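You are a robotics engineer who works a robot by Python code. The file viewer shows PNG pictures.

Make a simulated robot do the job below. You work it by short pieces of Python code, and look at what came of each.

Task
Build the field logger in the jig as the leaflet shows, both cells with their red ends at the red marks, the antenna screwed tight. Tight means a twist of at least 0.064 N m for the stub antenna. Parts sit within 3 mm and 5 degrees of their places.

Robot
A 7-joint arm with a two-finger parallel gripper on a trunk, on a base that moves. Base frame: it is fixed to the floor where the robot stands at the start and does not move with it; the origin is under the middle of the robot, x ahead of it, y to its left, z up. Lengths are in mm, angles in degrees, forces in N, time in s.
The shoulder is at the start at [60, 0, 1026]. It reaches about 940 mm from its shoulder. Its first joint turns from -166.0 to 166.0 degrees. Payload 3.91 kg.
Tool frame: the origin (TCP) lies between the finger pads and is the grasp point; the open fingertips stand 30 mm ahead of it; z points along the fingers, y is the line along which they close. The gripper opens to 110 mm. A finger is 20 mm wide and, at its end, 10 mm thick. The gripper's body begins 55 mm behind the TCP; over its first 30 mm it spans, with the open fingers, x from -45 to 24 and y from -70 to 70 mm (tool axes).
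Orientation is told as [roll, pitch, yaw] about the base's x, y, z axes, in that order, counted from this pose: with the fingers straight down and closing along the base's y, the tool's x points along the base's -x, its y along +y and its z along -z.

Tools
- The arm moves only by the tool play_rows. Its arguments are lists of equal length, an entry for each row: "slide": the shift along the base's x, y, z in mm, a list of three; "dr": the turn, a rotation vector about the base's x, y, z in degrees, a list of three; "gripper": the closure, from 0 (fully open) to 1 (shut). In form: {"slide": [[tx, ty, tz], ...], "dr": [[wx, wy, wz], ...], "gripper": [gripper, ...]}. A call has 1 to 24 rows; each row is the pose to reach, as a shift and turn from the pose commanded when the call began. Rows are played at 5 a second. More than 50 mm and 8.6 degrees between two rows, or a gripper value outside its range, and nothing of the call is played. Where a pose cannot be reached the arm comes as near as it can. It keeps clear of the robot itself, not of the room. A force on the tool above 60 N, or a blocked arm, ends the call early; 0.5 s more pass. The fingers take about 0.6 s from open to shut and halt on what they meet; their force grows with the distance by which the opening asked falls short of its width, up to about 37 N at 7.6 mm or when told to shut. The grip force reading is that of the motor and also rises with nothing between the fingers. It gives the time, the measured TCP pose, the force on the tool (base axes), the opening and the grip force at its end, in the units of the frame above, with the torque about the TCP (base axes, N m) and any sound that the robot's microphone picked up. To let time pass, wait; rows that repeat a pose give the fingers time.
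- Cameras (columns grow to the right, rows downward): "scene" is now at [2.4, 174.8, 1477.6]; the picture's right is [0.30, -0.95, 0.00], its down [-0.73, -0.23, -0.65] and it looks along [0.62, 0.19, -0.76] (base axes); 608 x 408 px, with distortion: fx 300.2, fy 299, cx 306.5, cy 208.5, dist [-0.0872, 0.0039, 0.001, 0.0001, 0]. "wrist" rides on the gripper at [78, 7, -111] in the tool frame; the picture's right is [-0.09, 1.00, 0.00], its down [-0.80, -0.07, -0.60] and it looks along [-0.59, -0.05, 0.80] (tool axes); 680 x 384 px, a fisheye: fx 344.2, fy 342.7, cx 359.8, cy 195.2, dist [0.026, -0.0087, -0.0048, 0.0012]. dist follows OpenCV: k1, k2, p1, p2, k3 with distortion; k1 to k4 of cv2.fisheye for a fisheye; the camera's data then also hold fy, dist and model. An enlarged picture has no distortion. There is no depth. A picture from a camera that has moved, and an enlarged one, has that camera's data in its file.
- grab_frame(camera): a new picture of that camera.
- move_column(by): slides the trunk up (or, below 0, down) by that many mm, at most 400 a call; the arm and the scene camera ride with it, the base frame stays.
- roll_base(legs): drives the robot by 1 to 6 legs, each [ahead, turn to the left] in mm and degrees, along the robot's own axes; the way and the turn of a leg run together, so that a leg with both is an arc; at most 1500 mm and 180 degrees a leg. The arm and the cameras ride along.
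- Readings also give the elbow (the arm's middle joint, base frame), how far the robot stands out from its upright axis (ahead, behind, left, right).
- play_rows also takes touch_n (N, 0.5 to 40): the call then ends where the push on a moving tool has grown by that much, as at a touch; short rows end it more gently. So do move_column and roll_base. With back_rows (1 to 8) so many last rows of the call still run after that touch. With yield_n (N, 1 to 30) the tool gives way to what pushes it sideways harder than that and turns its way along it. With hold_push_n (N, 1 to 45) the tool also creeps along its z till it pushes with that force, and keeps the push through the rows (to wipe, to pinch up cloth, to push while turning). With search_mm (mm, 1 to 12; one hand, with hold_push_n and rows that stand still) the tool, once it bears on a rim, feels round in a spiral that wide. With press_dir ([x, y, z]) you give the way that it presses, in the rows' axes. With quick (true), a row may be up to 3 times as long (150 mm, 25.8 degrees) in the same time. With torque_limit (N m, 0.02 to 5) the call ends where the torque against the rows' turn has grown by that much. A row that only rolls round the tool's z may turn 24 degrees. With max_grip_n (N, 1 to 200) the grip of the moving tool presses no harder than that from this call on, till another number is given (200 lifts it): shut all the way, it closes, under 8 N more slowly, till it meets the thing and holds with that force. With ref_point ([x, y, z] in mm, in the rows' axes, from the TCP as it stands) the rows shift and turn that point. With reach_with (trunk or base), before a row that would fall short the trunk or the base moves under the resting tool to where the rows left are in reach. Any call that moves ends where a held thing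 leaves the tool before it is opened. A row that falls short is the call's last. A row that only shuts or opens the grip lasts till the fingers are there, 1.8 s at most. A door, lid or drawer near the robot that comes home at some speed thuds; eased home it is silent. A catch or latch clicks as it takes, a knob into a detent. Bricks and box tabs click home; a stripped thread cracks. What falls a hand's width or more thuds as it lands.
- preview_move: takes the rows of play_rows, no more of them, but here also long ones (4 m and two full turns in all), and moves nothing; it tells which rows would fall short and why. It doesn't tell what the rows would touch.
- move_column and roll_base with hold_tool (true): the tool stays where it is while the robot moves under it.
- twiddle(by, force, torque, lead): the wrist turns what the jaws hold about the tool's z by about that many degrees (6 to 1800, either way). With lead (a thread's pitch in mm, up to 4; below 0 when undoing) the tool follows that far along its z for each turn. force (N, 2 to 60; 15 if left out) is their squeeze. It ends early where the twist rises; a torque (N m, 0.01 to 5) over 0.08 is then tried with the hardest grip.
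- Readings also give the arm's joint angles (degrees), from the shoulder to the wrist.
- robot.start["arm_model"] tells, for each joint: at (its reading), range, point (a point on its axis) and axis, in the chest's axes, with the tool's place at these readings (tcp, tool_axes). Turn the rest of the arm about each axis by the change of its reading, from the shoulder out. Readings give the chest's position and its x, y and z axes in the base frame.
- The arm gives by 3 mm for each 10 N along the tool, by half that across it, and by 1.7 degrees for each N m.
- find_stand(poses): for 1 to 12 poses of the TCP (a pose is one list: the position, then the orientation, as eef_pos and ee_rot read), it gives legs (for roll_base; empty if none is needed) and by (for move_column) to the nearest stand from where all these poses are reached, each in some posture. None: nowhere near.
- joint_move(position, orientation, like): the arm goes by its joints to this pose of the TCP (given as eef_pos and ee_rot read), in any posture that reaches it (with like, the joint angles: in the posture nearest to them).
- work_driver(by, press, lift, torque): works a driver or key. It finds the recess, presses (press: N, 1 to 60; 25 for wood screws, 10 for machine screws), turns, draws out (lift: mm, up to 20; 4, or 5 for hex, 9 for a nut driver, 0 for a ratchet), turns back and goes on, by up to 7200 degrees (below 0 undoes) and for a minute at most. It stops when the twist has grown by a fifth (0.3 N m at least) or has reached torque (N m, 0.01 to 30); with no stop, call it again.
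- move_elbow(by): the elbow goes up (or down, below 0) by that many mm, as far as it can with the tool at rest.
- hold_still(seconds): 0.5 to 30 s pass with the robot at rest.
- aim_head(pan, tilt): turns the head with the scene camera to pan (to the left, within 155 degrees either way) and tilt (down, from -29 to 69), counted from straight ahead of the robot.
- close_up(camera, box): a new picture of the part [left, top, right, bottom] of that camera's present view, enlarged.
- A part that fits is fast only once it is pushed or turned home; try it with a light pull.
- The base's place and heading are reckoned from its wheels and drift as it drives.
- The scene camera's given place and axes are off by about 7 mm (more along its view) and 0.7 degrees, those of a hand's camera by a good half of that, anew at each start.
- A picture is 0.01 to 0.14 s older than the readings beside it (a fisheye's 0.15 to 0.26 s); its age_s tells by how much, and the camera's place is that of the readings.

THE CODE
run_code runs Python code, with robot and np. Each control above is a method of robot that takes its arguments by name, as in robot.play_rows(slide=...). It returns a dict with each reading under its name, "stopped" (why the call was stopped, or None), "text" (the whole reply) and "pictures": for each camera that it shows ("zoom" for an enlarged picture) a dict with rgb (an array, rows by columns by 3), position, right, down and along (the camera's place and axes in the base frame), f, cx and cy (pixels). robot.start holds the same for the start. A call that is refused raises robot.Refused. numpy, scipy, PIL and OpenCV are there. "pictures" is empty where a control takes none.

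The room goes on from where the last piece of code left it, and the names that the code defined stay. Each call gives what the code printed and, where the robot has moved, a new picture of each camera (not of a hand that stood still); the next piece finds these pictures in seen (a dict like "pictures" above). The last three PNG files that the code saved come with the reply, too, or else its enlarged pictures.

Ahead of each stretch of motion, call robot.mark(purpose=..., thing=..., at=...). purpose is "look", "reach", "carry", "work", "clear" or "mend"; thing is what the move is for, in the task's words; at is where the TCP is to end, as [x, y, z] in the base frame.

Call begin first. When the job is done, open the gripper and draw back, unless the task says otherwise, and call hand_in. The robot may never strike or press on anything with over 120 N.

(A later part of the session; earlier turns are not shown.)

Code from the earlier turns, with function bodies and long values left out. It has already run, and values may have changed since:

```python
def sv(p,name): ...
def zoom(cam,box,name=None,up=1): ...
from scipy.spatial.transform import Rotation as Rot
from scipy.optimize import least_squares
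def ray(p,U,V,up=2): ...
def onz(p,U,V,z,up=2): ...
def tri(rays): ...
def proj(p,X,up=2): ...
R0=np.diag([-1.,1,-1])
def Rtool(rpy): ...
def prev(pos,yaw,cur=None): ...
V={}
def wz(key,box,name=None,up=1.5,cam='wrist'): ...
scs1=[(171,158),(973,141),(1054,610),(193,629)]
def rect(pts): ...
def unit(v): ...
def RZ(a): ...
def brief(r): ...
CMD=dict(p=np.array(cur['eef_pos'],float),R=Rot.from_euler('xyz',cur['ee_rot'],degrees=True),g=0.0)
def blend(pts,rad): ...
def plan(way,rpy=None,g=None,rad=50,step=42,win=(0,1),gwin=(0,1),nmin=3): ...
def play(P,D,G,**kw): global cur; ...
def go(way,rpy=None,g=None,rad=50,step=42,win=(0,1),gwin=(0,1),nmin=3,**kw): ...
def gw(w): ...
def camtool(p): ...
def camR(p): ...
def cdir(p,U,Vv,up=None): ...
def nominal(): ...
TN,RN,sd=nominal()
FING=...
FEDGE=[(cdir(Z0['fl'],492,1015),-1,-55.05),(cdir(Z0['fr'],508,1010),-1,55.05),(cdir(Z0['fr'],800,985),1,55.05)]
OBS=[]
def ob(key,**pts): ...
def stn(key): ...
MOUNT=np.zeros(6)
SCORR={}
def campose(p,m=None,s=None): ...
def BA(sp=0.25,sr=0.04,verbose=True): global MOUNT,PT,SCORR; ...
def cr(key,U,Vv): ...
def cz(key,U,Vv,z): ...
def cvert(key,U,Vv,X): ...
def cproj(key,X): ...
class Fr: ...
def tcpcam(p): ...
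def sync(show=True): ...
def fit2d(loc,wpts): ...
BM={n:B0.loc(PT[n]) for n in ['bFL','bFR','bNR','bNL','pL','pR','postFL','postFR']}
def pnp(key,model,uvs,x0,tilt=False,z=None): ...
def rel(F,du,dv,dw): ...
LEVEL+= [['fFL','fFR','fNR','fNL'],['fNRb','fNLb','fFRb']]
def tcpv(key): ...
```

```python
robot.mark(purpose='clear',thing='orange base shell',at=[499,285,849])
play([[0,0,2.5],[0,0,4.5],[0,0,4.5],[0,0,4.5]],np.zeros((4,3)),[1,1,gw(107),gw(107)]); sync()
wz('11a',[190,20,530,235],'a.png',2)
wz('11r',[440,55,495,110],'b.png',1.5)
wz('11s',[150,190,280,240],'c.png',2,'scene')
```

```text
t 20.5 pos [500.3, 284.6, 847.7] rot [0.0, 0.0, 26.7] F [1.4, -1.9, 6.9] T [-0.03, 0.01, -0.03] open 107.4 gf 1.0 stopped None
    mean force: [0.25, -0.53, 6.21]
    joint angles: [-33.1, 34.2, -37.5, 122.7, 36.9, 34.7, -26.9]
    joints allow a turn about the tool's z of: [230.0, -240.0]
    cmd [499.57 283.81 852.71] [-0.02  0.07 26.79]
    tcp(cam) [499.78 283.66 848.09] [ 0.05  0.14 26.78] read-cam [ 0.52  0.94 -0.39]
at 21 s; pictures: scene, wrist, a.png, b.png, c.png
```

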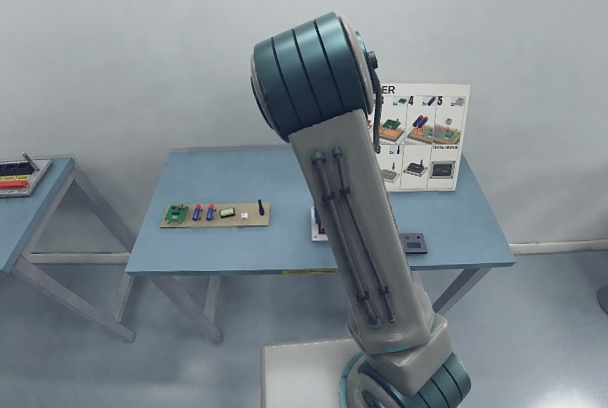

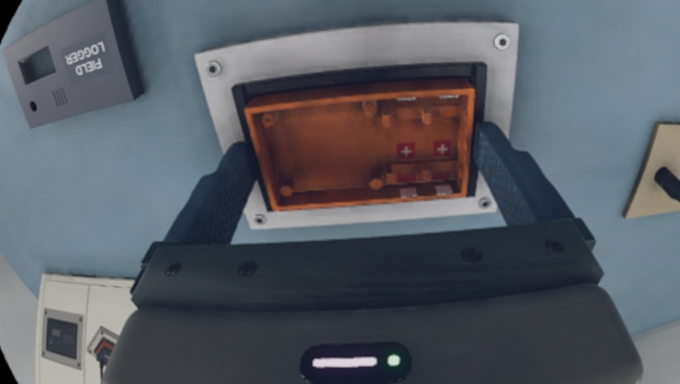

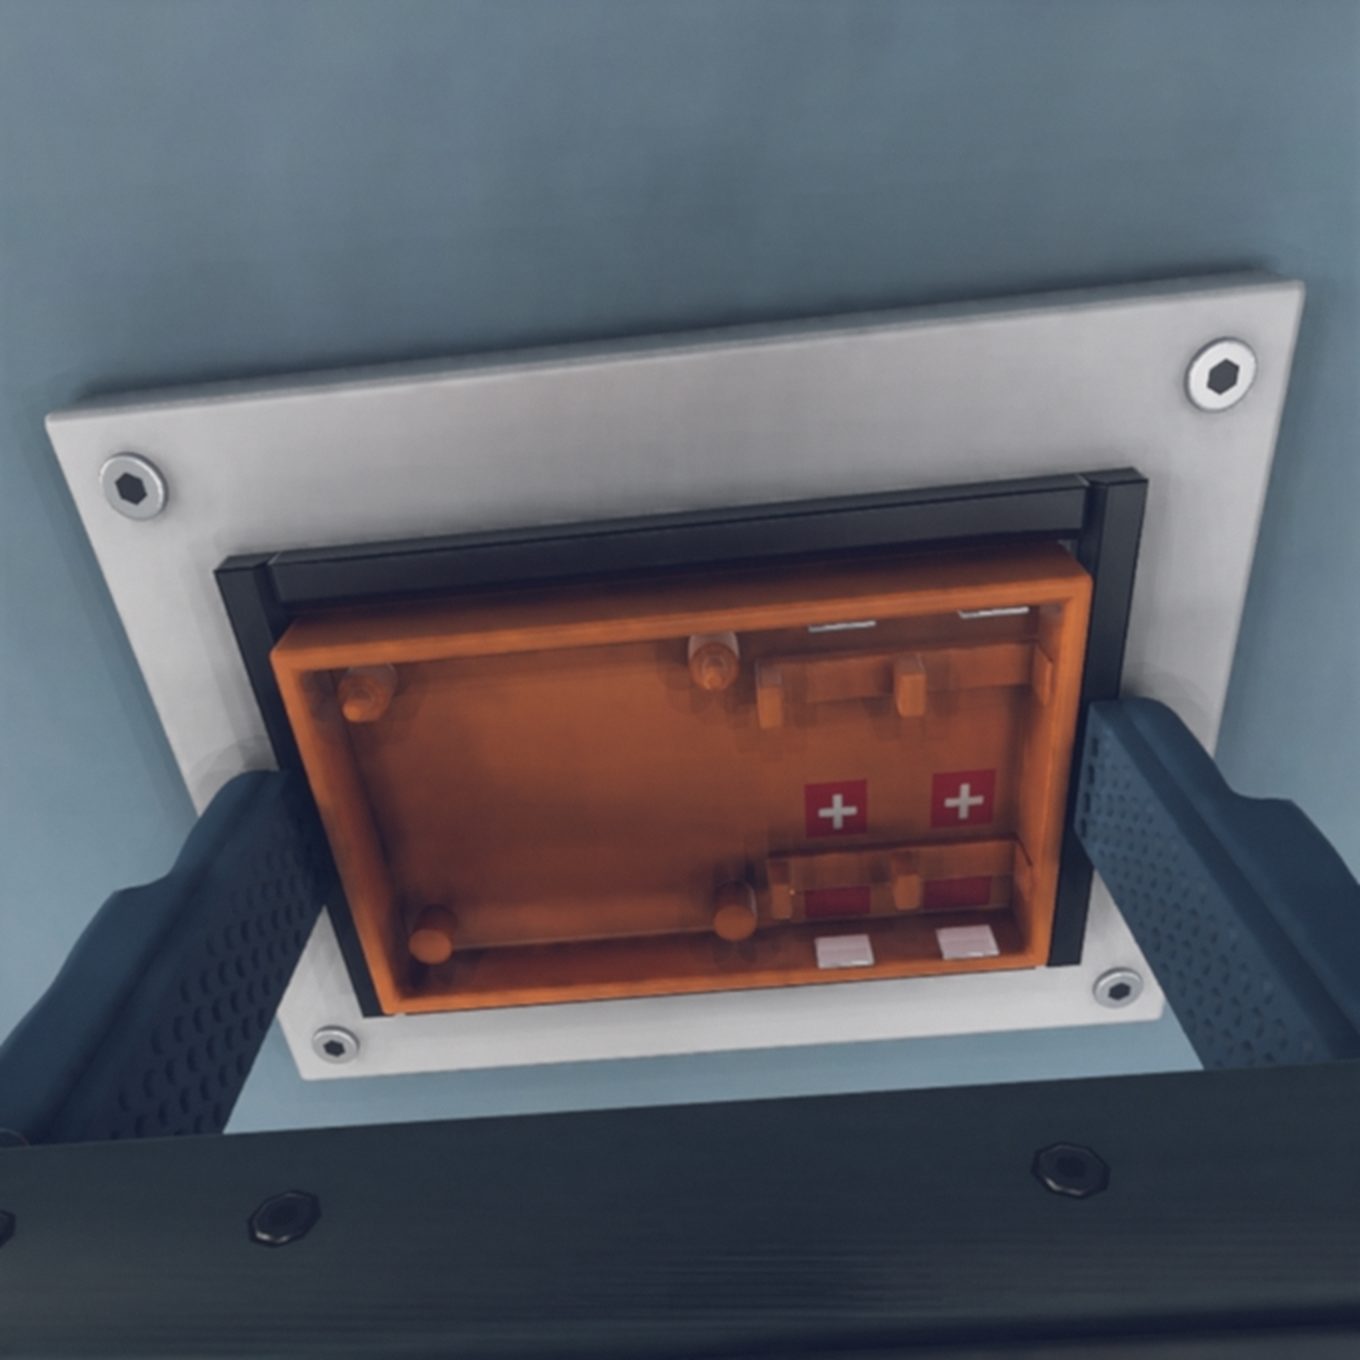

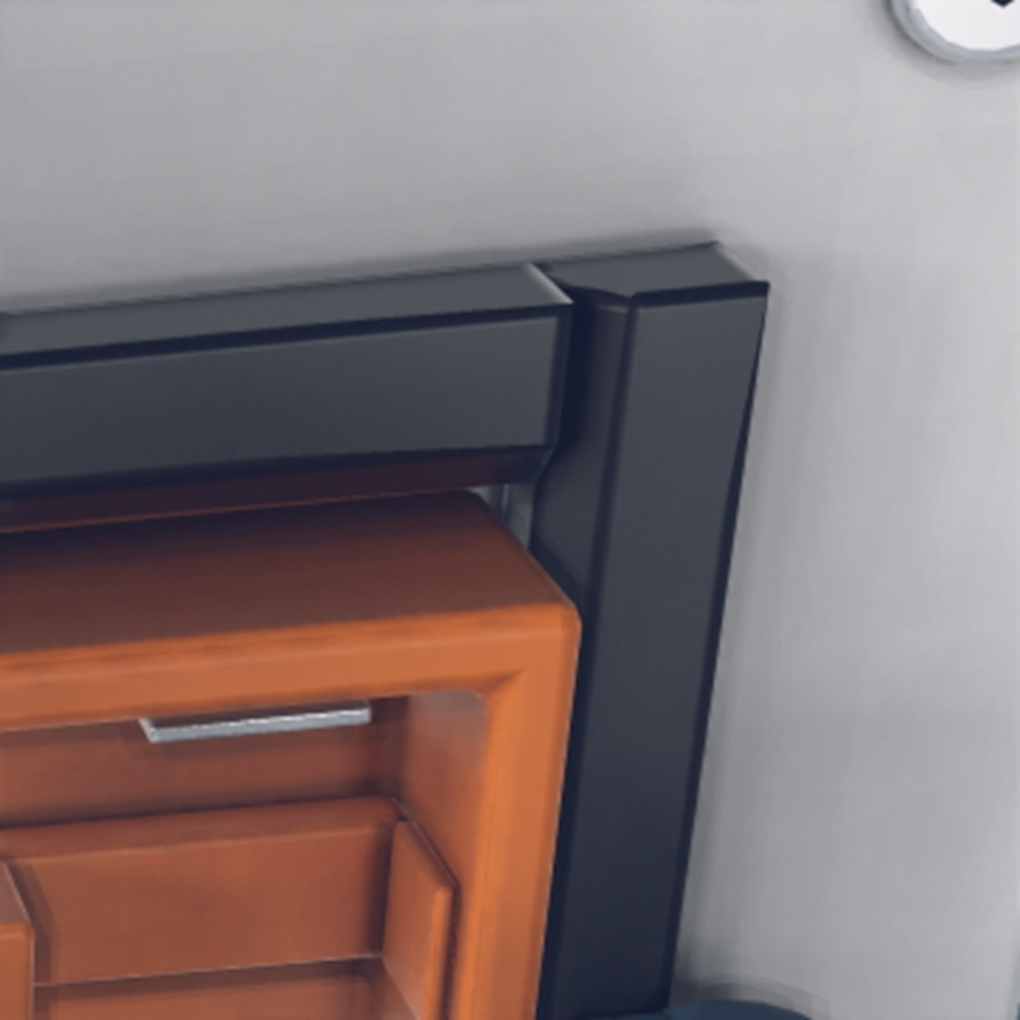

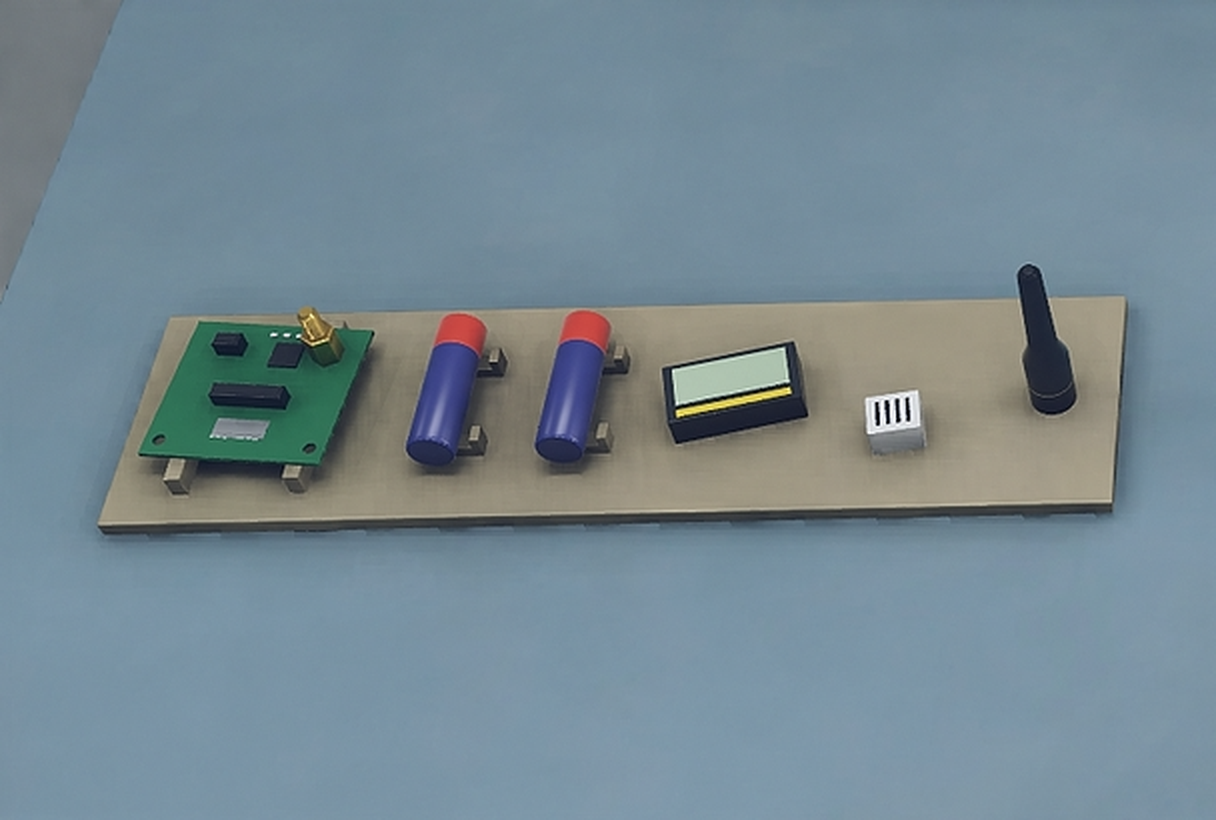

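```python
ob('11a',sNR=(130.5,488),sNL=(1223,376),sFR=(334,1047),sFL=(1119,989.5),fNR=(214,572),fNL=(1148,479),fFL=(1080,964),fFR=(363,1017))
CONTACT=[('11a',['fFL','fFR','fNR','fNL'])]
def BA(sp=0.6,sr=0.1,verbose=True):
    global MOUNT,SCORR,PT
    names=sorted({o[1] for o in OBS}); sts=sorted({stn(o[0]) for o in OBS},key=int)
    X0=[]
    for n in names:
        if n in PT: X0.append(PT[n]); continue
        rs=[cr(k,*uv) for k,nn,uv in OBS if nn==n]
        X0.append(tri(rs)[0] if len(rs)>1 else rs[0][0]+rs[0][1]*(812-rs[0][0][2])/rs[0][1][2])
    dirs=[cdir(V[k],*uv) for k,n,uv in OBS]
    def unpack(x): return x[:6],x[6:9],dict(zip(sts,x[9:9+6*len(sts)].reshape(-1,6))),dict(zip(names,x[9+6*len(sts):].reshape(-1,3)))
    def f(x,det=False):
        m,fw,S,X=unpack(x); res=[]; cache={}
        for (k,n,uv),d in zip(OBS,dirs):
            if stn(k) not in cache: cache[stn(k)]=campose(V[k],m,S[stn(k)])
            o,R=cache[stn(k)]; e=unit(R.T@(X[n]-o))-d; res.append(e/0.0005)
        Rc=Rot.from_rotvec(m[3:],degrees=True).as_matrix()@RN; tc=TN+m[:3]
        for d,sx,y in FING: res.append((unit(Rc.T@(np.array([sx*fw[0],y+np.sign(y)*fw[2],fw[1]])-tc))-d)/0.001)
        for d,sx,y in FEDGE:
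            dd=Rc@d; q=tc+dd*(y+np.sign(y)*fw[2]-tc[1])/dd[1]; res.append([(q[0]-sx*fw[0])/0.4])
        res.append([(fw[0]-9.7)/0.5,(fw[1]-30)/0.5,(fw[2]-0.4)/0.6]); res.append(m/np.array([3,3,3,.4,.4,.4]))
        for k,ns in CONTACT:
            o,R=cache[stn(k)]; Rtl=R@Rc.T; tip=o+Rtl@(np.array([0,0,30])-tc); res.append([(tip[2]-np.mean([X[n][2] for n in ns]))/0.15])
        for s in S.values(): res.append(s/np.array([sp]*3+[sr]*3))
        for L in LEVEL:
            z=np.array([X[n][2] for n in L if n in X]); res.append((z-z.mean())/0.1)
        return res if det else np.concatenate(res)
    x0=np.r_[MOUNT,9.6,30,0.5,np.ravel([SCORR.get(s,np.zeros(6)) for s in sts]),np.ravel(X0)]
    sol=least_squares(f,x0,loss='soft_l1',f_scale=2,x_scale='jac',max_nfev=25)
    MOUNT,fw,SCORR,PT=unpack(sol.x)
    cov=np.linalg.pinv(sol.jac.T@sol.jac)
    print('mount',MOUNT,'sd',np.sqrt(np.diag(cov)[:6]),'finger',fw,'cost',round(sol.cost,1),len(sol.fun)-len(OBS)-len(x0))
    if verbose:
        for k,s in SCORR.items(): print(' st',k,s)
        rr=f(sol.x,True)
        print(' bad',[(o[0],o[1],round(float(np.linalg.norm(e)),1)) for o,e in zip(OBS,rr) if np.linalg.norm(e)>2.5])
        print(' fing',[round(float(np.linalg.norm(e)),1) for e in rr[len(OBS):len(OBS)+len(FING)+len(FEDGE)]])
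BA()
c=rect([PT[n] for n in ['sFL','sFR','sNR','sNL']]);rect([PT[n] for n in ['fFL','fFR','fNR','fNL']]);rect([PT[n] for n in ['bFL','bFR','bNR','bNL']])
uv11=dict(bFR=(387,1013),bNR=(269,653),bNL=(1093,576),bFL=(1048,966),pL=(964,801),pR=(837.5,811),postFL=(735,920),postFR=(431,945))
FB=pnp('11a',BM,uv11,[499,284,812,27])
```

```text
mount [ 0.23  0.61 -3.67  0.12 -0.19  0.31] sd [0.44 0.35 0.47 0.09 0.12 0.09] finger [ 9.63 29.81  0.86] cost 27.4 114
 st 1 [-0.19  0.06  0.34 -0.02  0.03 -0.05]
 st 2 [ 0.23  0.75  0.11  0.09 -0.   -0.01]
 st 7 [ 0.07 -0.11  0.44 -0.03  0.    0.07]
 st 8 [-0.25 -0.46 -0.35  0.01  0.05  0.03]
 st 9 [-0.58 -0.83 -0.77 -0.06  0.01 -0.04]
 st 11 [ 0.79  0.58  0.14  0.04 -0.07 -0.09]
 bad []
 fing [0.4, 0.3, 0.5, 0.0, 0.4, 0.4, 0.2]
centre [499.19 284.18 813.83] L 131.92 W 91.81 yaw(long) 26.79 yaw(short) 26.74 sides [131.81  91.8  132.03  91.82]
centre [499.19 284.25 818.32] L 114.67 W 72.53 yaw(long) 26.83 yaw(short) 26.76 sides [114.62  72.46 114.72  72.61]
centre [699.92   6.01 814.91] L 99.32 W 57.56 yaw(long) 53.19 yaw(short) 53.20 sides [99.35 57.51 99.28 57.6 ]
pnp 11a [499.54 284.12 813.38  26.75] res [0.26 0.14 0.17 0.12 0.18 0.11 0.14 0.11]
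at 21 s; pictures: none, as the robot has not moved
```

```python
J=Fr([499.19,284.2,812.3],26.79)
def scpose(p,x): return p['position']+x[:3],Rot.from_rotvec(x[3:],degrees=True).as_matrix()@camR(p)
def f(x):
    o,R=scpose(V['1sjig'],x)
    return np.r_[np.ravel([(unit(R.T@(PT[n]-o))-cdir(V['1sjig'],*uv))/0.0002 for n,uv in zip(['sFL','sFR','sNR','sNL'],scs1)]),x/np.array([6,6,6,.6,.6,.6])]
SX=least_squares(f,np.zeros(6)).x; print(SX)
def sr_(key,U,Vv):
    o,R=scpose(V[key],SX); return o,R@cdir(V[key],U,Vv)
def sz(key,U,Vv,z):
    o,d=sr_(key,U,Vv); return o+d*(z-o[2])/d[2]
def svert(key,U,Vv,X):
    o,d=sr_(key,U,Vv); t=((X[:2]-o[:2])@d[:2])/(d[:2]@d[:2]); return o+t*d
wz('11sb',[160,196,204,228],'a.png',2,'scene')
wz('11sc',[188,196,238,228],'b.png',2,'scene')
wz('11sd',[230,194,276,228],'c.png',2,'scene')
print(V['11sb']['position'],V['1sjig']['position'])
```

```text
[ 11.55   4.52 -10.16   0.51  -0.12  -0.32]
[  28.5  152.7 1474.1] [  28.9  152.9 1474.4]
at 21 s; pictures: a.png, b.png, c.png
```

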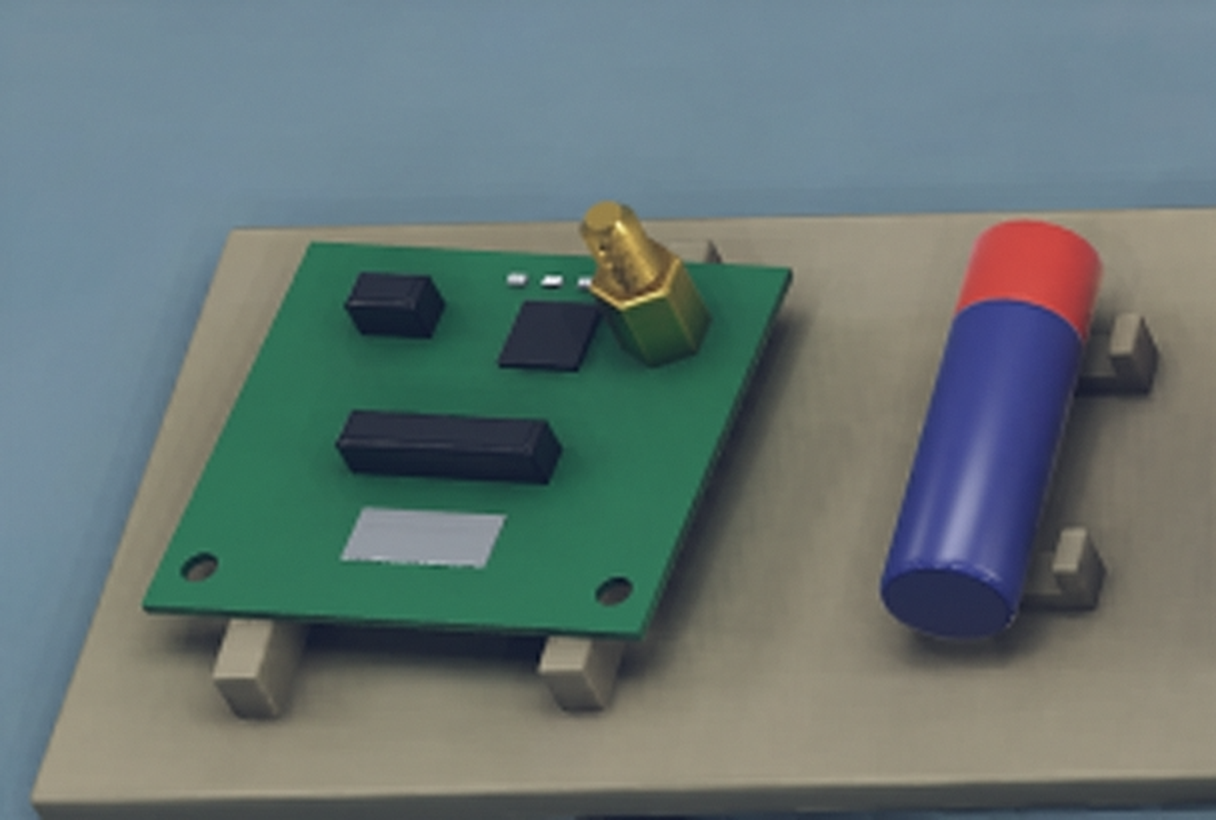

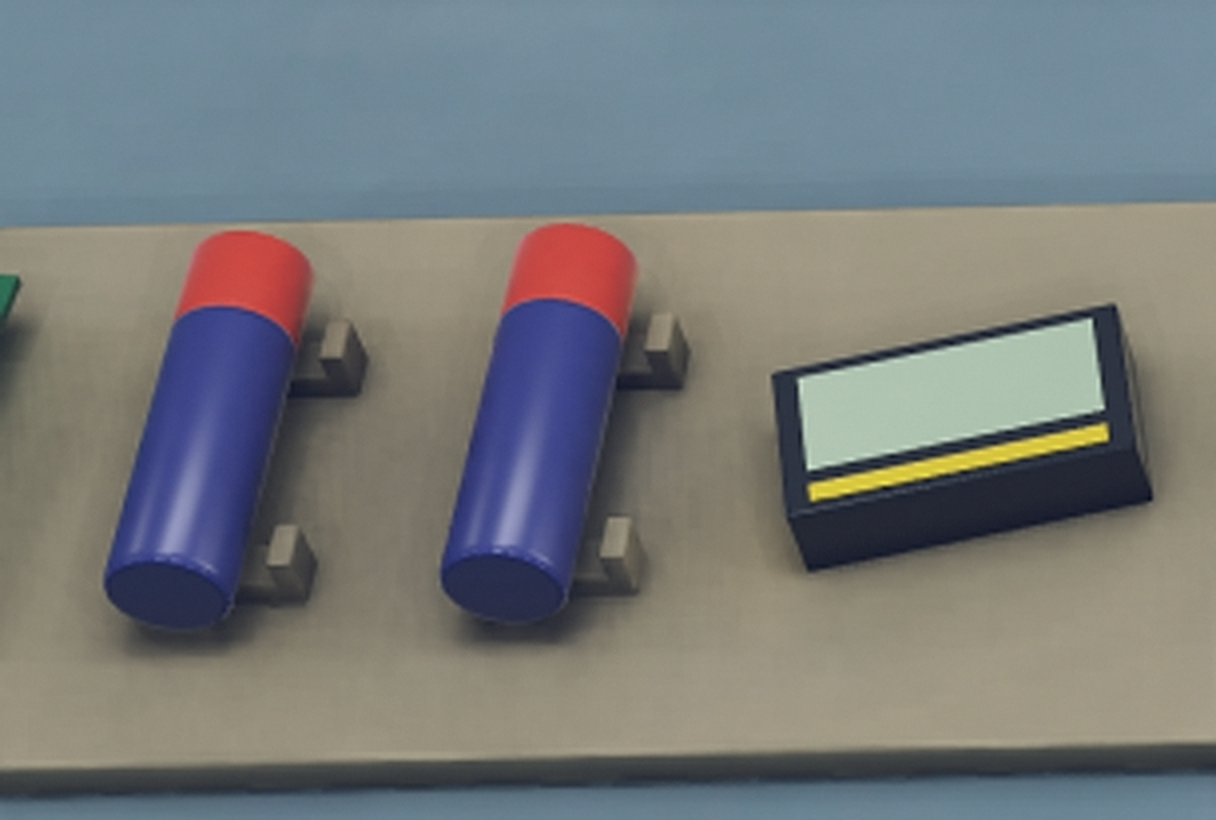

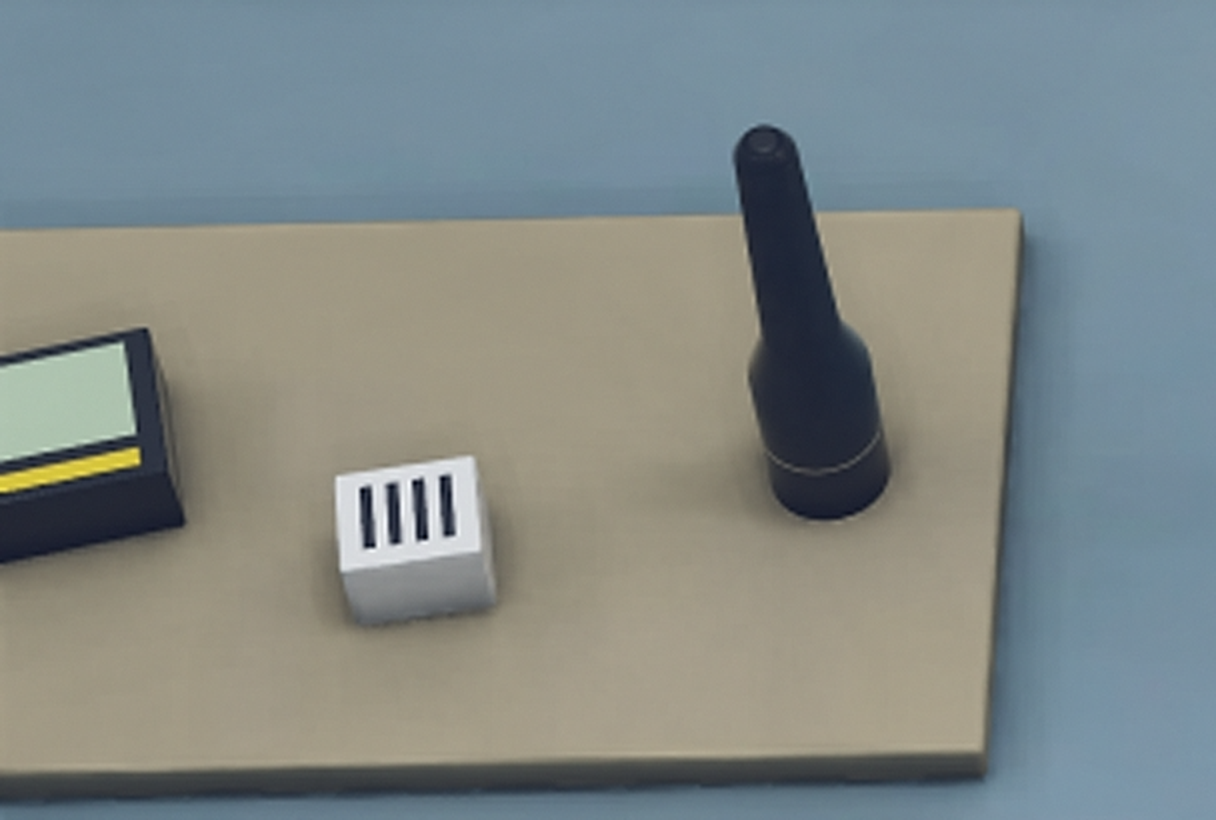

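```python
X=sz('11sd',985,779,800.2); print('tray top',svert('11sd',983,750,X))
ztr=806.
X=sz('11sb',237,717,ztr); print('rail top',svert('11sb',213,679,X))
zb=815.6
c=rect([sz('11sb',*a,zb) for a in [(311,241),(794,268),(640,632),(143,604)]])
PB=Fr(c,21)
print('holes',[PB.loc(sz('11sb',*a,zb)) for a in [(199,567),(614,591)]],np.linalg.norm(sz('11sb',199,567,zb)-sz('11sb',614,591,zb)))
X=sz('11sb',547,485,zb); h=svert('11sb',531,455,X); print('header',PB.loc(X),PB.loc(h))
print([PB.loc(sz('11sb',*a,h[2])) for a in [(351,410),(547,421),(531,455),(336,444)]])
X=sz('11sb',428,338,zb); h=svert('11sb',413,309,X); print('hdr2',PB.loc(X),PB.loc(h))
print([PB.loc(sz('11sb',*a,h[2])) for a in [(360,273),(429,276),(413,309),(344,305)]])
X=sz('11sb',652,366,zb); h=svert('11sb',622,305,X); print('hex',PB.loc(X),PB.loc(h))
hx=[PB.loc(sz('11sb',*a,h[2])) for a in [(590,288),(622,305),(665,294),(680,261)]]; print(hx)
cc=(hx[0]+hx[3])/2; print(cc,PB.loc(svert('11sb',603,215,PB.w(*cc))))
X=sz('11sc',808,573,ztr); h=svert('11sc',787,515,X); print('disp',h)
rect([sz('11sc',*a,h[2]) for a in [(771,374),(1116,304),(1136,448),(787,515)]])
X=sz('11sd',357,627,ztr); h=svert('11sd',340,572,X); print('sens',h)
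rect([sz('11sd',*a,h[2]) for a in [(335,477),(473,456),(482,551),(340,572)]])
X=sz('11sd',829,470,ztr); print('ant',X,svert('11sd',764,141,X),np.linalg.norm(sz('11sd',769,474,ztr)-sz('11sd',890,466,ztr)))
for a,b in [((167,594),(255,268)),((503,587),(577,262))]:
    A=sz('11sc',*a,818);B=sz('11sc',*b,818); print('cell',A,B,(A+B)/2,np.linalg.norm(A-B),np.degrees(np.arctan2(*(B-A)[1::-1])))
print(np.linalg.norm(sz('11sc',104,585,818)-sz('11sc',233,597,818)))
```

```text
tray top [413.81 454.03 805.76]
rail top [297.03 708.02 812.98]
centre [333.96 703.11 815.6 ] L 55.11 W 50.38 yaw(long) 21.28 yaw(short) 21.08 sides [55.36 50.31 54.85 50.45]
holes [array([-23.21, -20.08,   0.  ]), array([ 22.8 , -19.89,   0.  ])] 46.0166120427677
header [10.6  -6.42  0.  ] [10.67 -6.35  5.31]
[array([-11.12,  -1.78,   5.31]), array([10.79, -1.67,  5.31]), array([10.67, -6.35,  5.31]), array([-11.05,  -6.46,   5.31])]
hdr2 [-9.67 12.56  0.  ] [-9.56 12.65  5.05]
[array([-17.25,  17.19,   5.05]), array([-9.46, 17.34,  5.05]), array([-9.56, 12.65,  5.05]), array([-17.38,  12.64,   5.05])]
hex [16.49 10.54  0.  ] [16.69 10.71 10.62]
[array([12.38, 12.78, 10.62]), array([16.69, 10.71, 10.62]), array([20.88, 12.56, 10.62]), array([20.96, 17.22, 10.62])]
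[16.67 15.   10.62] [16.65 14.98 20.94]
disp [376.07 583.01 817.04]
centre [396.81 574.68 817.04] L 39.70 W 21.54 yaw(long) 39.82 yaw(short) 40.41 sides [39.81 21.9  39.59 21.19]
sens [398.01 527.2  816.54]
centre [408.25 524.81 816.54] L 15.81 W 13.77 yaw(long) 36.14 yaw(short) 36.17 sides [15.67 13.83 15.95 13.72]
ant [440.5  490.01 806.  ] [440.6  489.88 865.13] 13.977773358957137
cell [336.4  639.28 818.  ] [378.77 660.39 818.  ] [357.59 649.84 818.  ] 47.33637009012617 26.48318317762529
cell [353.45 605.45 818.  ] [395.63 626.72 818.  ] [374.54 616.08 818.  ] 47.24513523728192 26.761560863567325
15.128454123621852
at 21 s; pictures: none, as the robot has not moved
```

```python
CMD['p']=np.array([500.0,284.4,846.0])
T=PB.w(16.7,15,0); print(T)
robot.mark(purpose='reach',thing='circuit board',at=[T[0],T[1],851])
c=CMD['p']
go([[c[0],c[1],930],[T[0],T[1],930],[T[0],T[1],882]],[0,0,21.2],gw(30),rad=50,step=45,win=(.15,.85),gwin=(.15,.7)); sync()
```

```text
[353.95 692.9  815.6 ]
t 23.8 pos [355.3, 692.4, 881.0] rot [-0.4, -0.2, 21.1] F [-0.6, 0.1, -0.4] T [-0.01, 0.0, 0.01] open 36.7 gf 0.1 stopped None
    joint angles: [-58.4, 60.8, -36.9, 60.5, 33.9, 68.4, 34.1]
    joints allow a turn about the tool's z of: [150.0, -240.0]
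    cmd [353.95 692.9  882.  ] [ 0.   0.  21.2]
    tcp(cam) [357.01 693.08 881.14] [-0.26 -0.09 21.07] read-cam [-1.71 -0.68 -0.14]
at 24 s; pictures: scene, wrist
```

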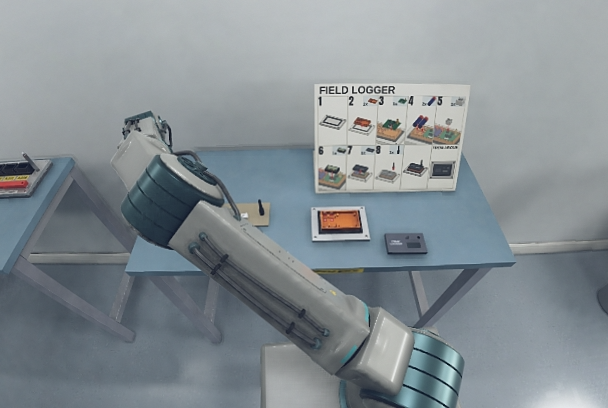

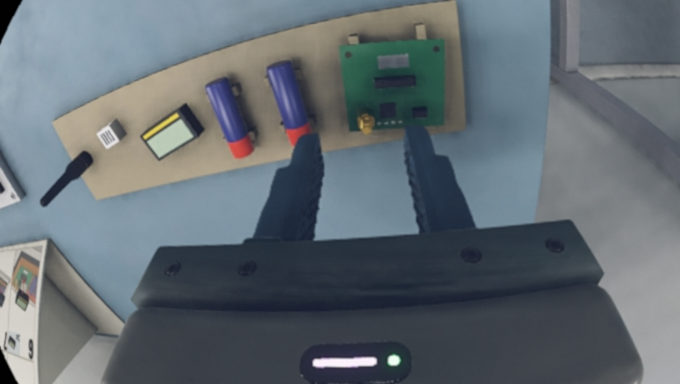

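```python
wz('12b',[332,22,456,146],'a.png',2)
wz('12c',[200,55,325,165],'b.png',1.5)
wz('12s',[304,200,376,248],'c.png',2,'scene')
```

```text
at 24 s; pictures: a.png, b.png, c.png
```

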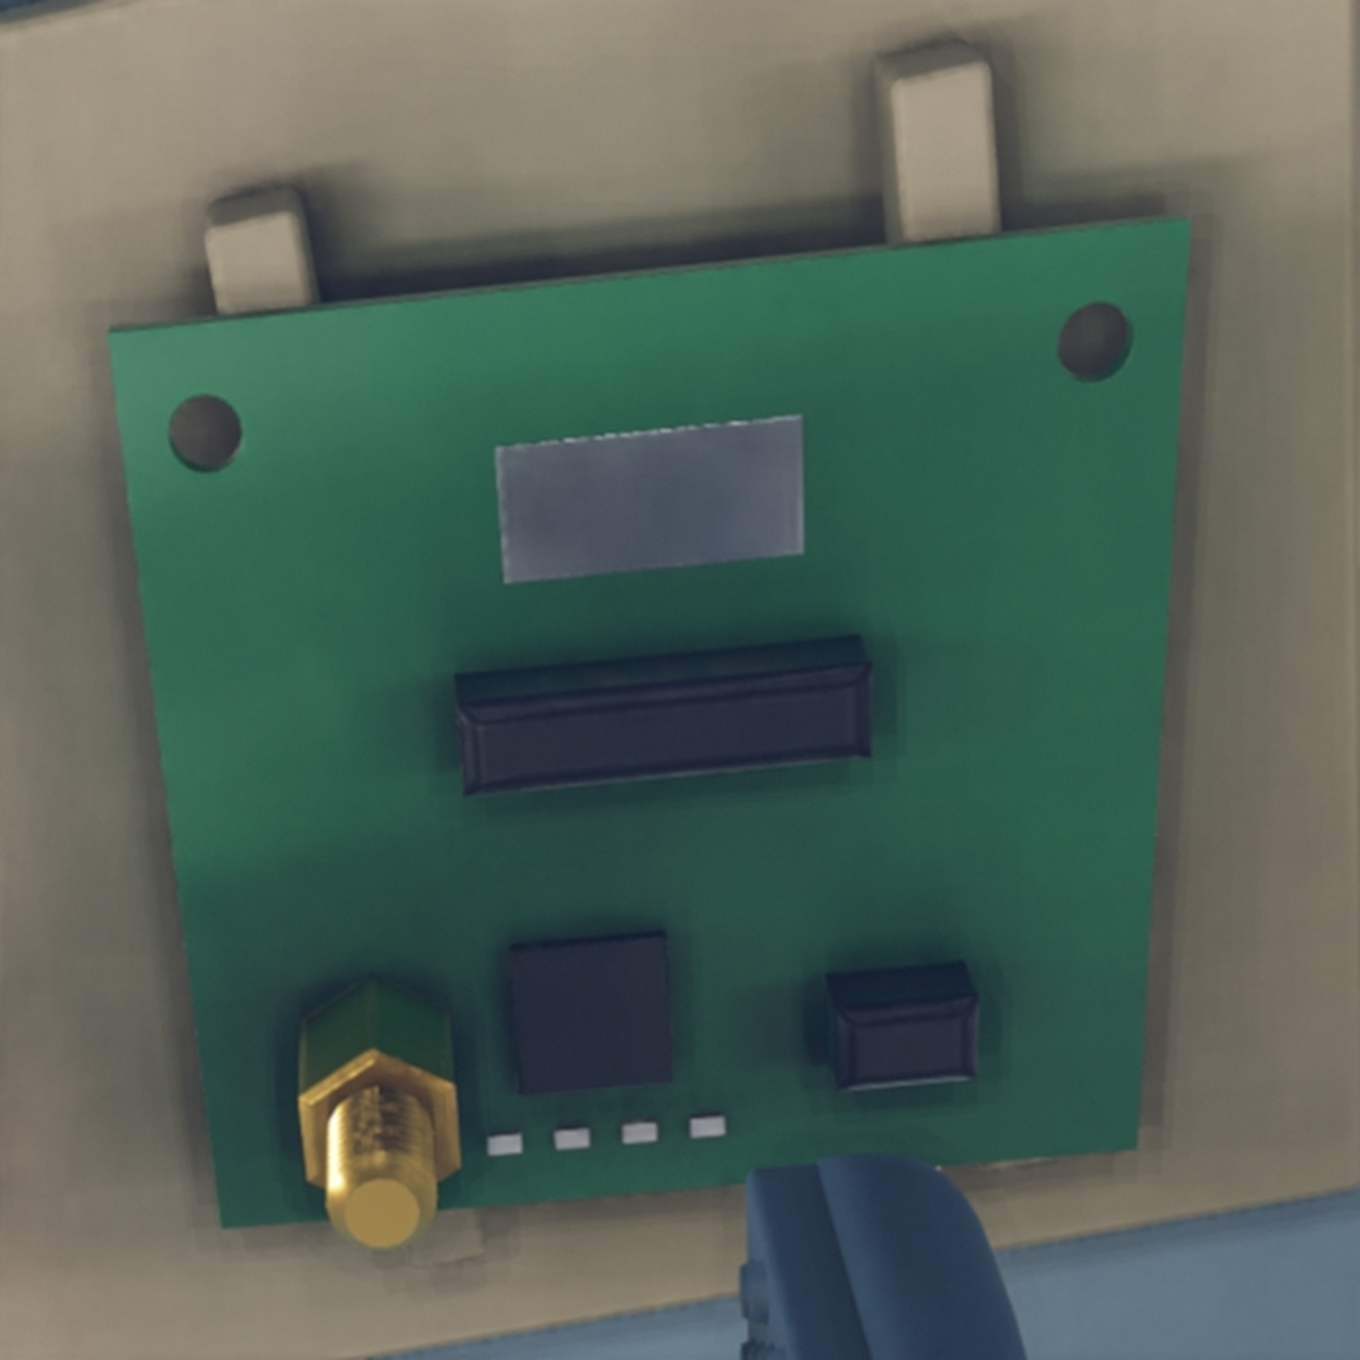

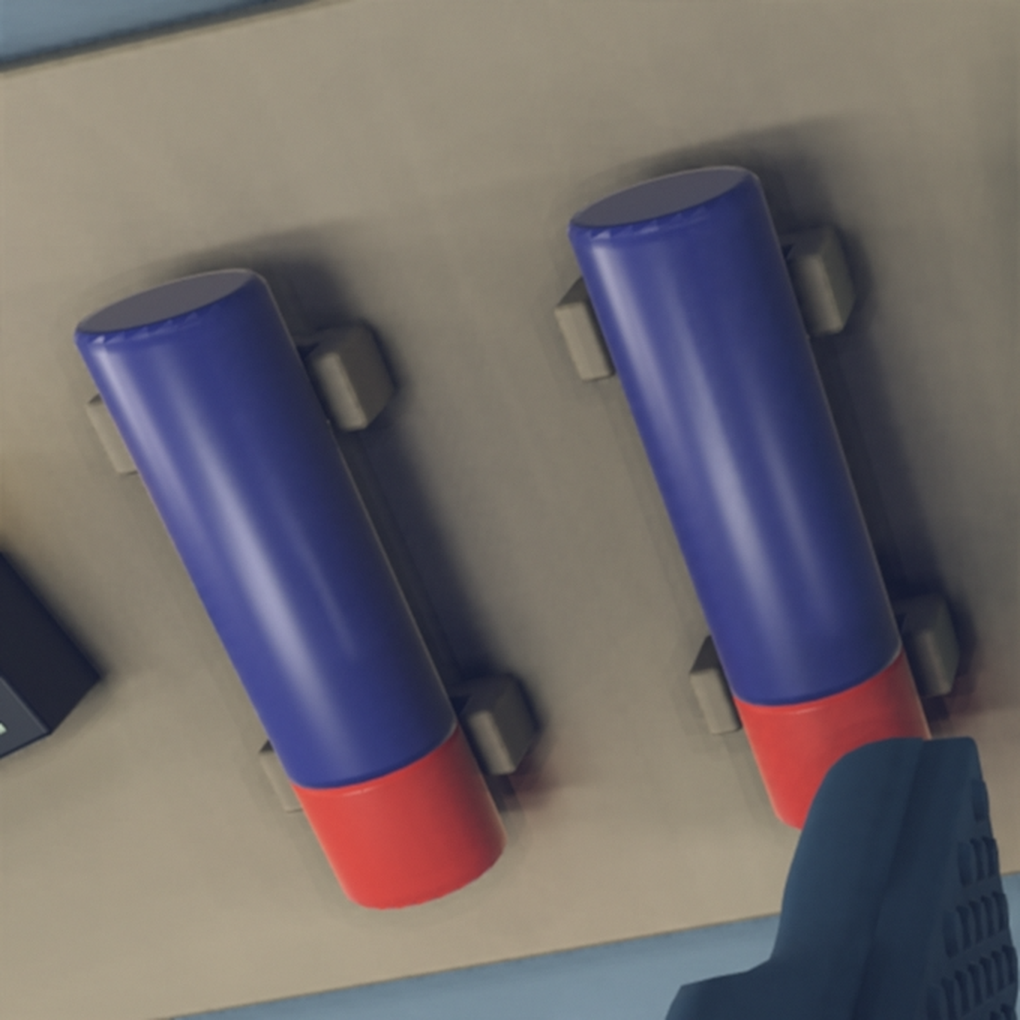

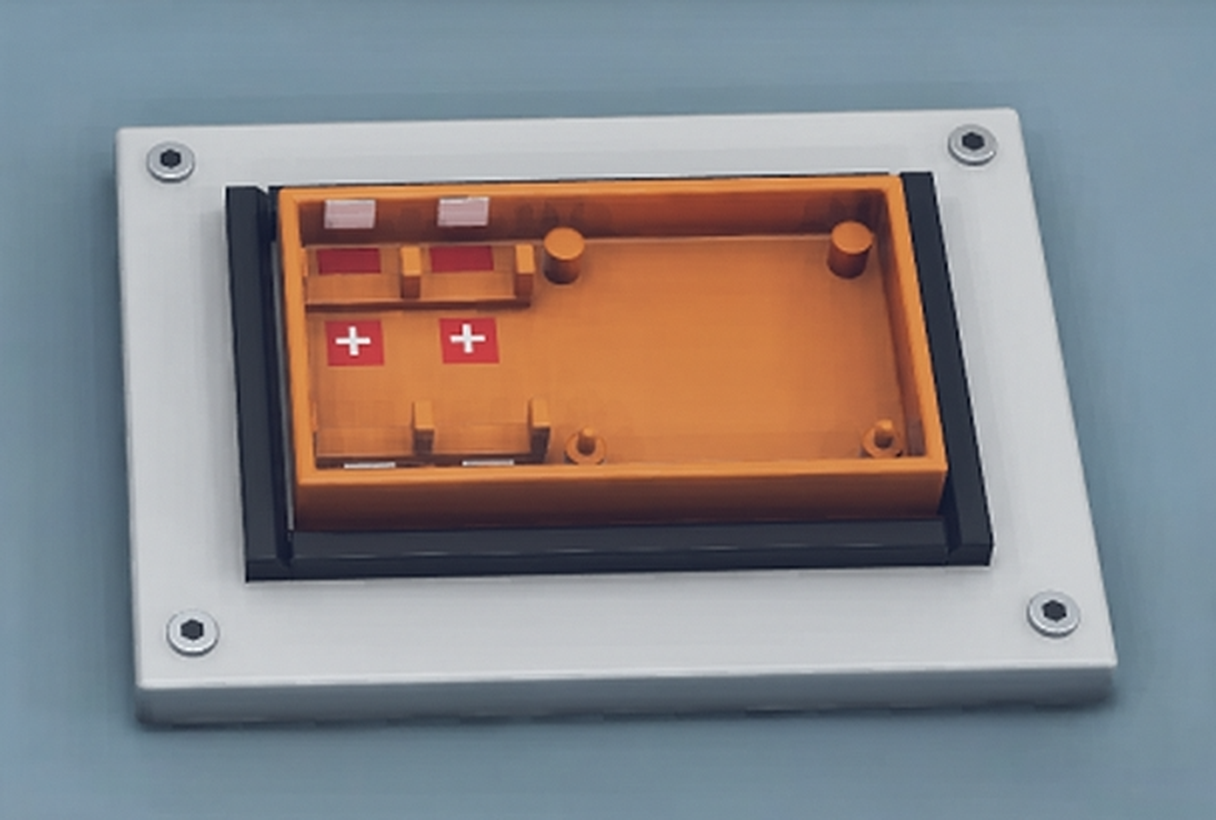

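```python
w12=dict(FL=(1137,1149),FR=(221,1228),NR=(109,332),NL=(1191,219),hL=(1096,342),hR=(205.5,434),smaT=(381,1212),hexN=(373,1050),hexNb=(371,978),h1NR=(458,709),h1NL=(872,661),h1FL=(870,756),h1FR=(465,796),h2NR=(833,1008),h2NL=(977,995),h2FL=(975,1078),h2FR=(838,1089))
s12=dict(FL=(311,241),FR=(794,268),NR=(640,632),NL=(143,604),hL=(199,567),hR=(614,591),smaT=(603,215),hexN=(622,305),hexNb=(652,366),h1NR=(531,455),h1NL=(336,444),h1FL=(351,410),h1FR=(547,421),h2NR=(413,309),h2NL=(344,305),h2FL=(360,273),h2FR=(429,276))
TB={}
for n in w12:
    X,e=tri([cr('12b',*w12[n]),sr_('11sb',*s12[n])]); o,d=cr('12b',*w12[n]); TB[n]=o+d*((X-o)@d)
    print(n,TB[n],e[0])
for zb in (813.5,814.5,815.5):
    c=rect([cz('12b',*w12[n],zb) for n in ['FL','FR','NR','NL']]); print(np.linalg.norm(cz('12b',*w12['hL'],zb)-cz('12b',*w12['hR'],zb)))
```

```text
FL [349.26 740.58 812.74] 0.21
FR [369.2  688.22 813.58] 0.31
NR [321.06 669.6  814.22] 0.0
NL [300.95 721.54 813.56] 0.19
hL [307.64 719.23 813.72] 0.02
hR [324.51 675.68 814.34] 0.19
smaT [355.32 694.2  835.32] 0.35
hexN [350.83 692.52 824.9 ] 0.11
hexNb [350.87 692.49 814.51] 0.29
h1NR [333.16 692.17 819.35] 0.28
h1NL [324.79 712.8  818.97] 0.02
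h1FL [329.61 714.6  818.85] 0.18
h1FR [337.66 693.98 819.09] 0.26
h2NR [343.52 717.78 819.3 ] 0.25
h2NL [340.75 725.54 818.75] 0.15
h2FL [345.65 727.56 818.24] 0.32
h2FR [348.35 720.06 818.54] 0.27
centre [335.1  704.92 813.5 ] L 55.81 W 51.53 yaw(long) 21.29 yaw(short) 21.26 sides [55.86 51.52 55.77 51.54]
46.79266958678465
centre [334.8  704.73 814.5 ] L 55.51 W 51.24 yaw(long) 21.29 yaw(short) 21.26 sides [55.55 51.23 55.46 51.25]
46.53552301195843
centre [334.5  704.54 815.5 ] L 55.20 W 50.96 yaw(long) 21.29 yaw(short) 21.26 sides [55.25 50.95 55.15 50.97]
46.27837643713232
at 24 s; pictures: none, as the robot has not moved
```

```python
zb=816.7
c=rect([cz('12b',*w12[n],zb) for n in ['FL','FR','NR','NL']]); PB=Fr(c,21.28)
hh=cvert('12b',*w12['hexN'],cz('12b',*w12['hexNb'],zb)); print('hexN',PB.loc(hh))
hx=[PB.loc(cz('12b',*a,hh[2])) for a in [(299,1100),(456,1087),(461,1166),(308,1180)]]; print(hx,np.mean(hx,0))
S=np.mean(hx,0); print(PB.loc(cvert('12b',381,1212,PB.w(*S))))
print(PB.loc(cvert('12b',872,661,cz('12b',861,635,zb))),PB.loc(cvert('12b',977,995,cz('12b',964,962,zb))))
PM={}
for n in w12:
    h={'sm':20.6,'he':10.3,'h1':5,'h2':5}.get(n[:2],0) if n!='hexNb' else 0
    PM[n]=PB.loc(cz('12b',*w12[n],zb+h)); print(n,PM[n])
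print('hole d',np.linalg.norm(cz('12b',169,434,zb)-cz('12b',242,434,zb)))
print('tcp',PB.loc(tcpcam(V['12b'])[0]))
```

```text
centre [334.14 704.31 816.7 ] L 54.83 W 50.62 yaw(long) 21.29 yaw(short) 21.26 sides [54.88 50.61 54.79 50.63]
hexN [16.99 10.42 10.19]
[array([21.35, 12.96, 10.19]), array([12.59, 13.02, 10.19]), array([12.65, 17.79, 10.19]), array([21.32, 17.83, 10.19])] [16.98 15.4  10.19]
[17.07 15.39 20.  ]
[-11.    -6.35   4.51] [-16.93  12.68   4.8 ]
FL [-27.43  25.31   0.  ]
FR [27.45 25.31  0.  ]
NR [ 27.38 -25.3    0.  ]
NL [-27.4  -25.32   0.  ]
hL [-22.93 -19.98   0.  ]
hR [ 23.04 -19.92   0.  ]
smaT [17.05 15.1  20.6 ]
hexN [16.99 10.37 10.3 ]
hexNb [17.03 10.41  0.  ]
h1NR [10.97 -6.08  5.  ]
h1NL [-10.94  -6.51   5.  ]
h1FL [-10.86  -1.48   5.  ]
h1FR [10.93 -1.38  5.  ]
h2NR [-8.85 12.6   5.  ]
h2NL [-16.89  12.59   5.  ]
h2FL [-16.9   17.58   5.  ]
h2FR [-9.13 17.51  5.  ]
hole d 3.8088260365376896
tcp [18.77 17.23 64.44]
at 24 s; pictures: none, as the robot has not moved
```

```python
PM=dict(FL=(-27.45,25.3,0),FR=(27.45,25.3,0),NR=(27.45,-25.3,0),NL=(-27.45,-25.3,0),hL=(-23,-19.97,0),hR=(23,-19.97,0),smaT=(17.05,15.3,20.1),hexN=(17,10.4,10.1),h1NR=(11,-6.4,4.8),h1NL=(-11,-6.4,4.8),h1FL=(-11,-1.45,4.8),h1FR=(11,-1.45,4.8),h2NR=(-9,12.6,4.8),h2NL=(-17,12.6,4.8),h2FL=(-17,17.55,4.8),h2FR=(-9,17.55,4.8))
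for n,a in dict(lNR=(495,448),lNL=(803,415),lFL=(804,553),lFR=(504,584)).items(): PM[n]=PB.loc(cz('12b',*a,zb))
T=PB.w(17,15.2,35.3)
go([T+[0,0,18],T],[0,0,21.28],gw(16),rad=8,step=8,win=(0,.5),touch_n=4); sync()
wz('13b',[320,50,480,190],'a.png',2)
```

```text
t 25.8 pos [351.6, 695.3, 851.8] rot [0.0, -0.2, 21.0] F [0.0, -0.1, 0.7] T [-0.03, 0.01, 0.0] open 15.7 gf 0.0 stopped None
    joint angles: [-58.9, 63.2, -37.1, 61.3, 36.2, 65.8, 33.2]
    joints allow a turn about the tool's z of: [150.0, -240.0]
    cmd [354.47 693.99 852.  ] [ 0.    0.   21.28]
    tcp(cam) [352.05 694.27 851.81] [ 0.16 -0.09 21.02] read-cam [-0.45  1.03 -0.01]
at 26 s; pictures: scene, wrist, a.png
```

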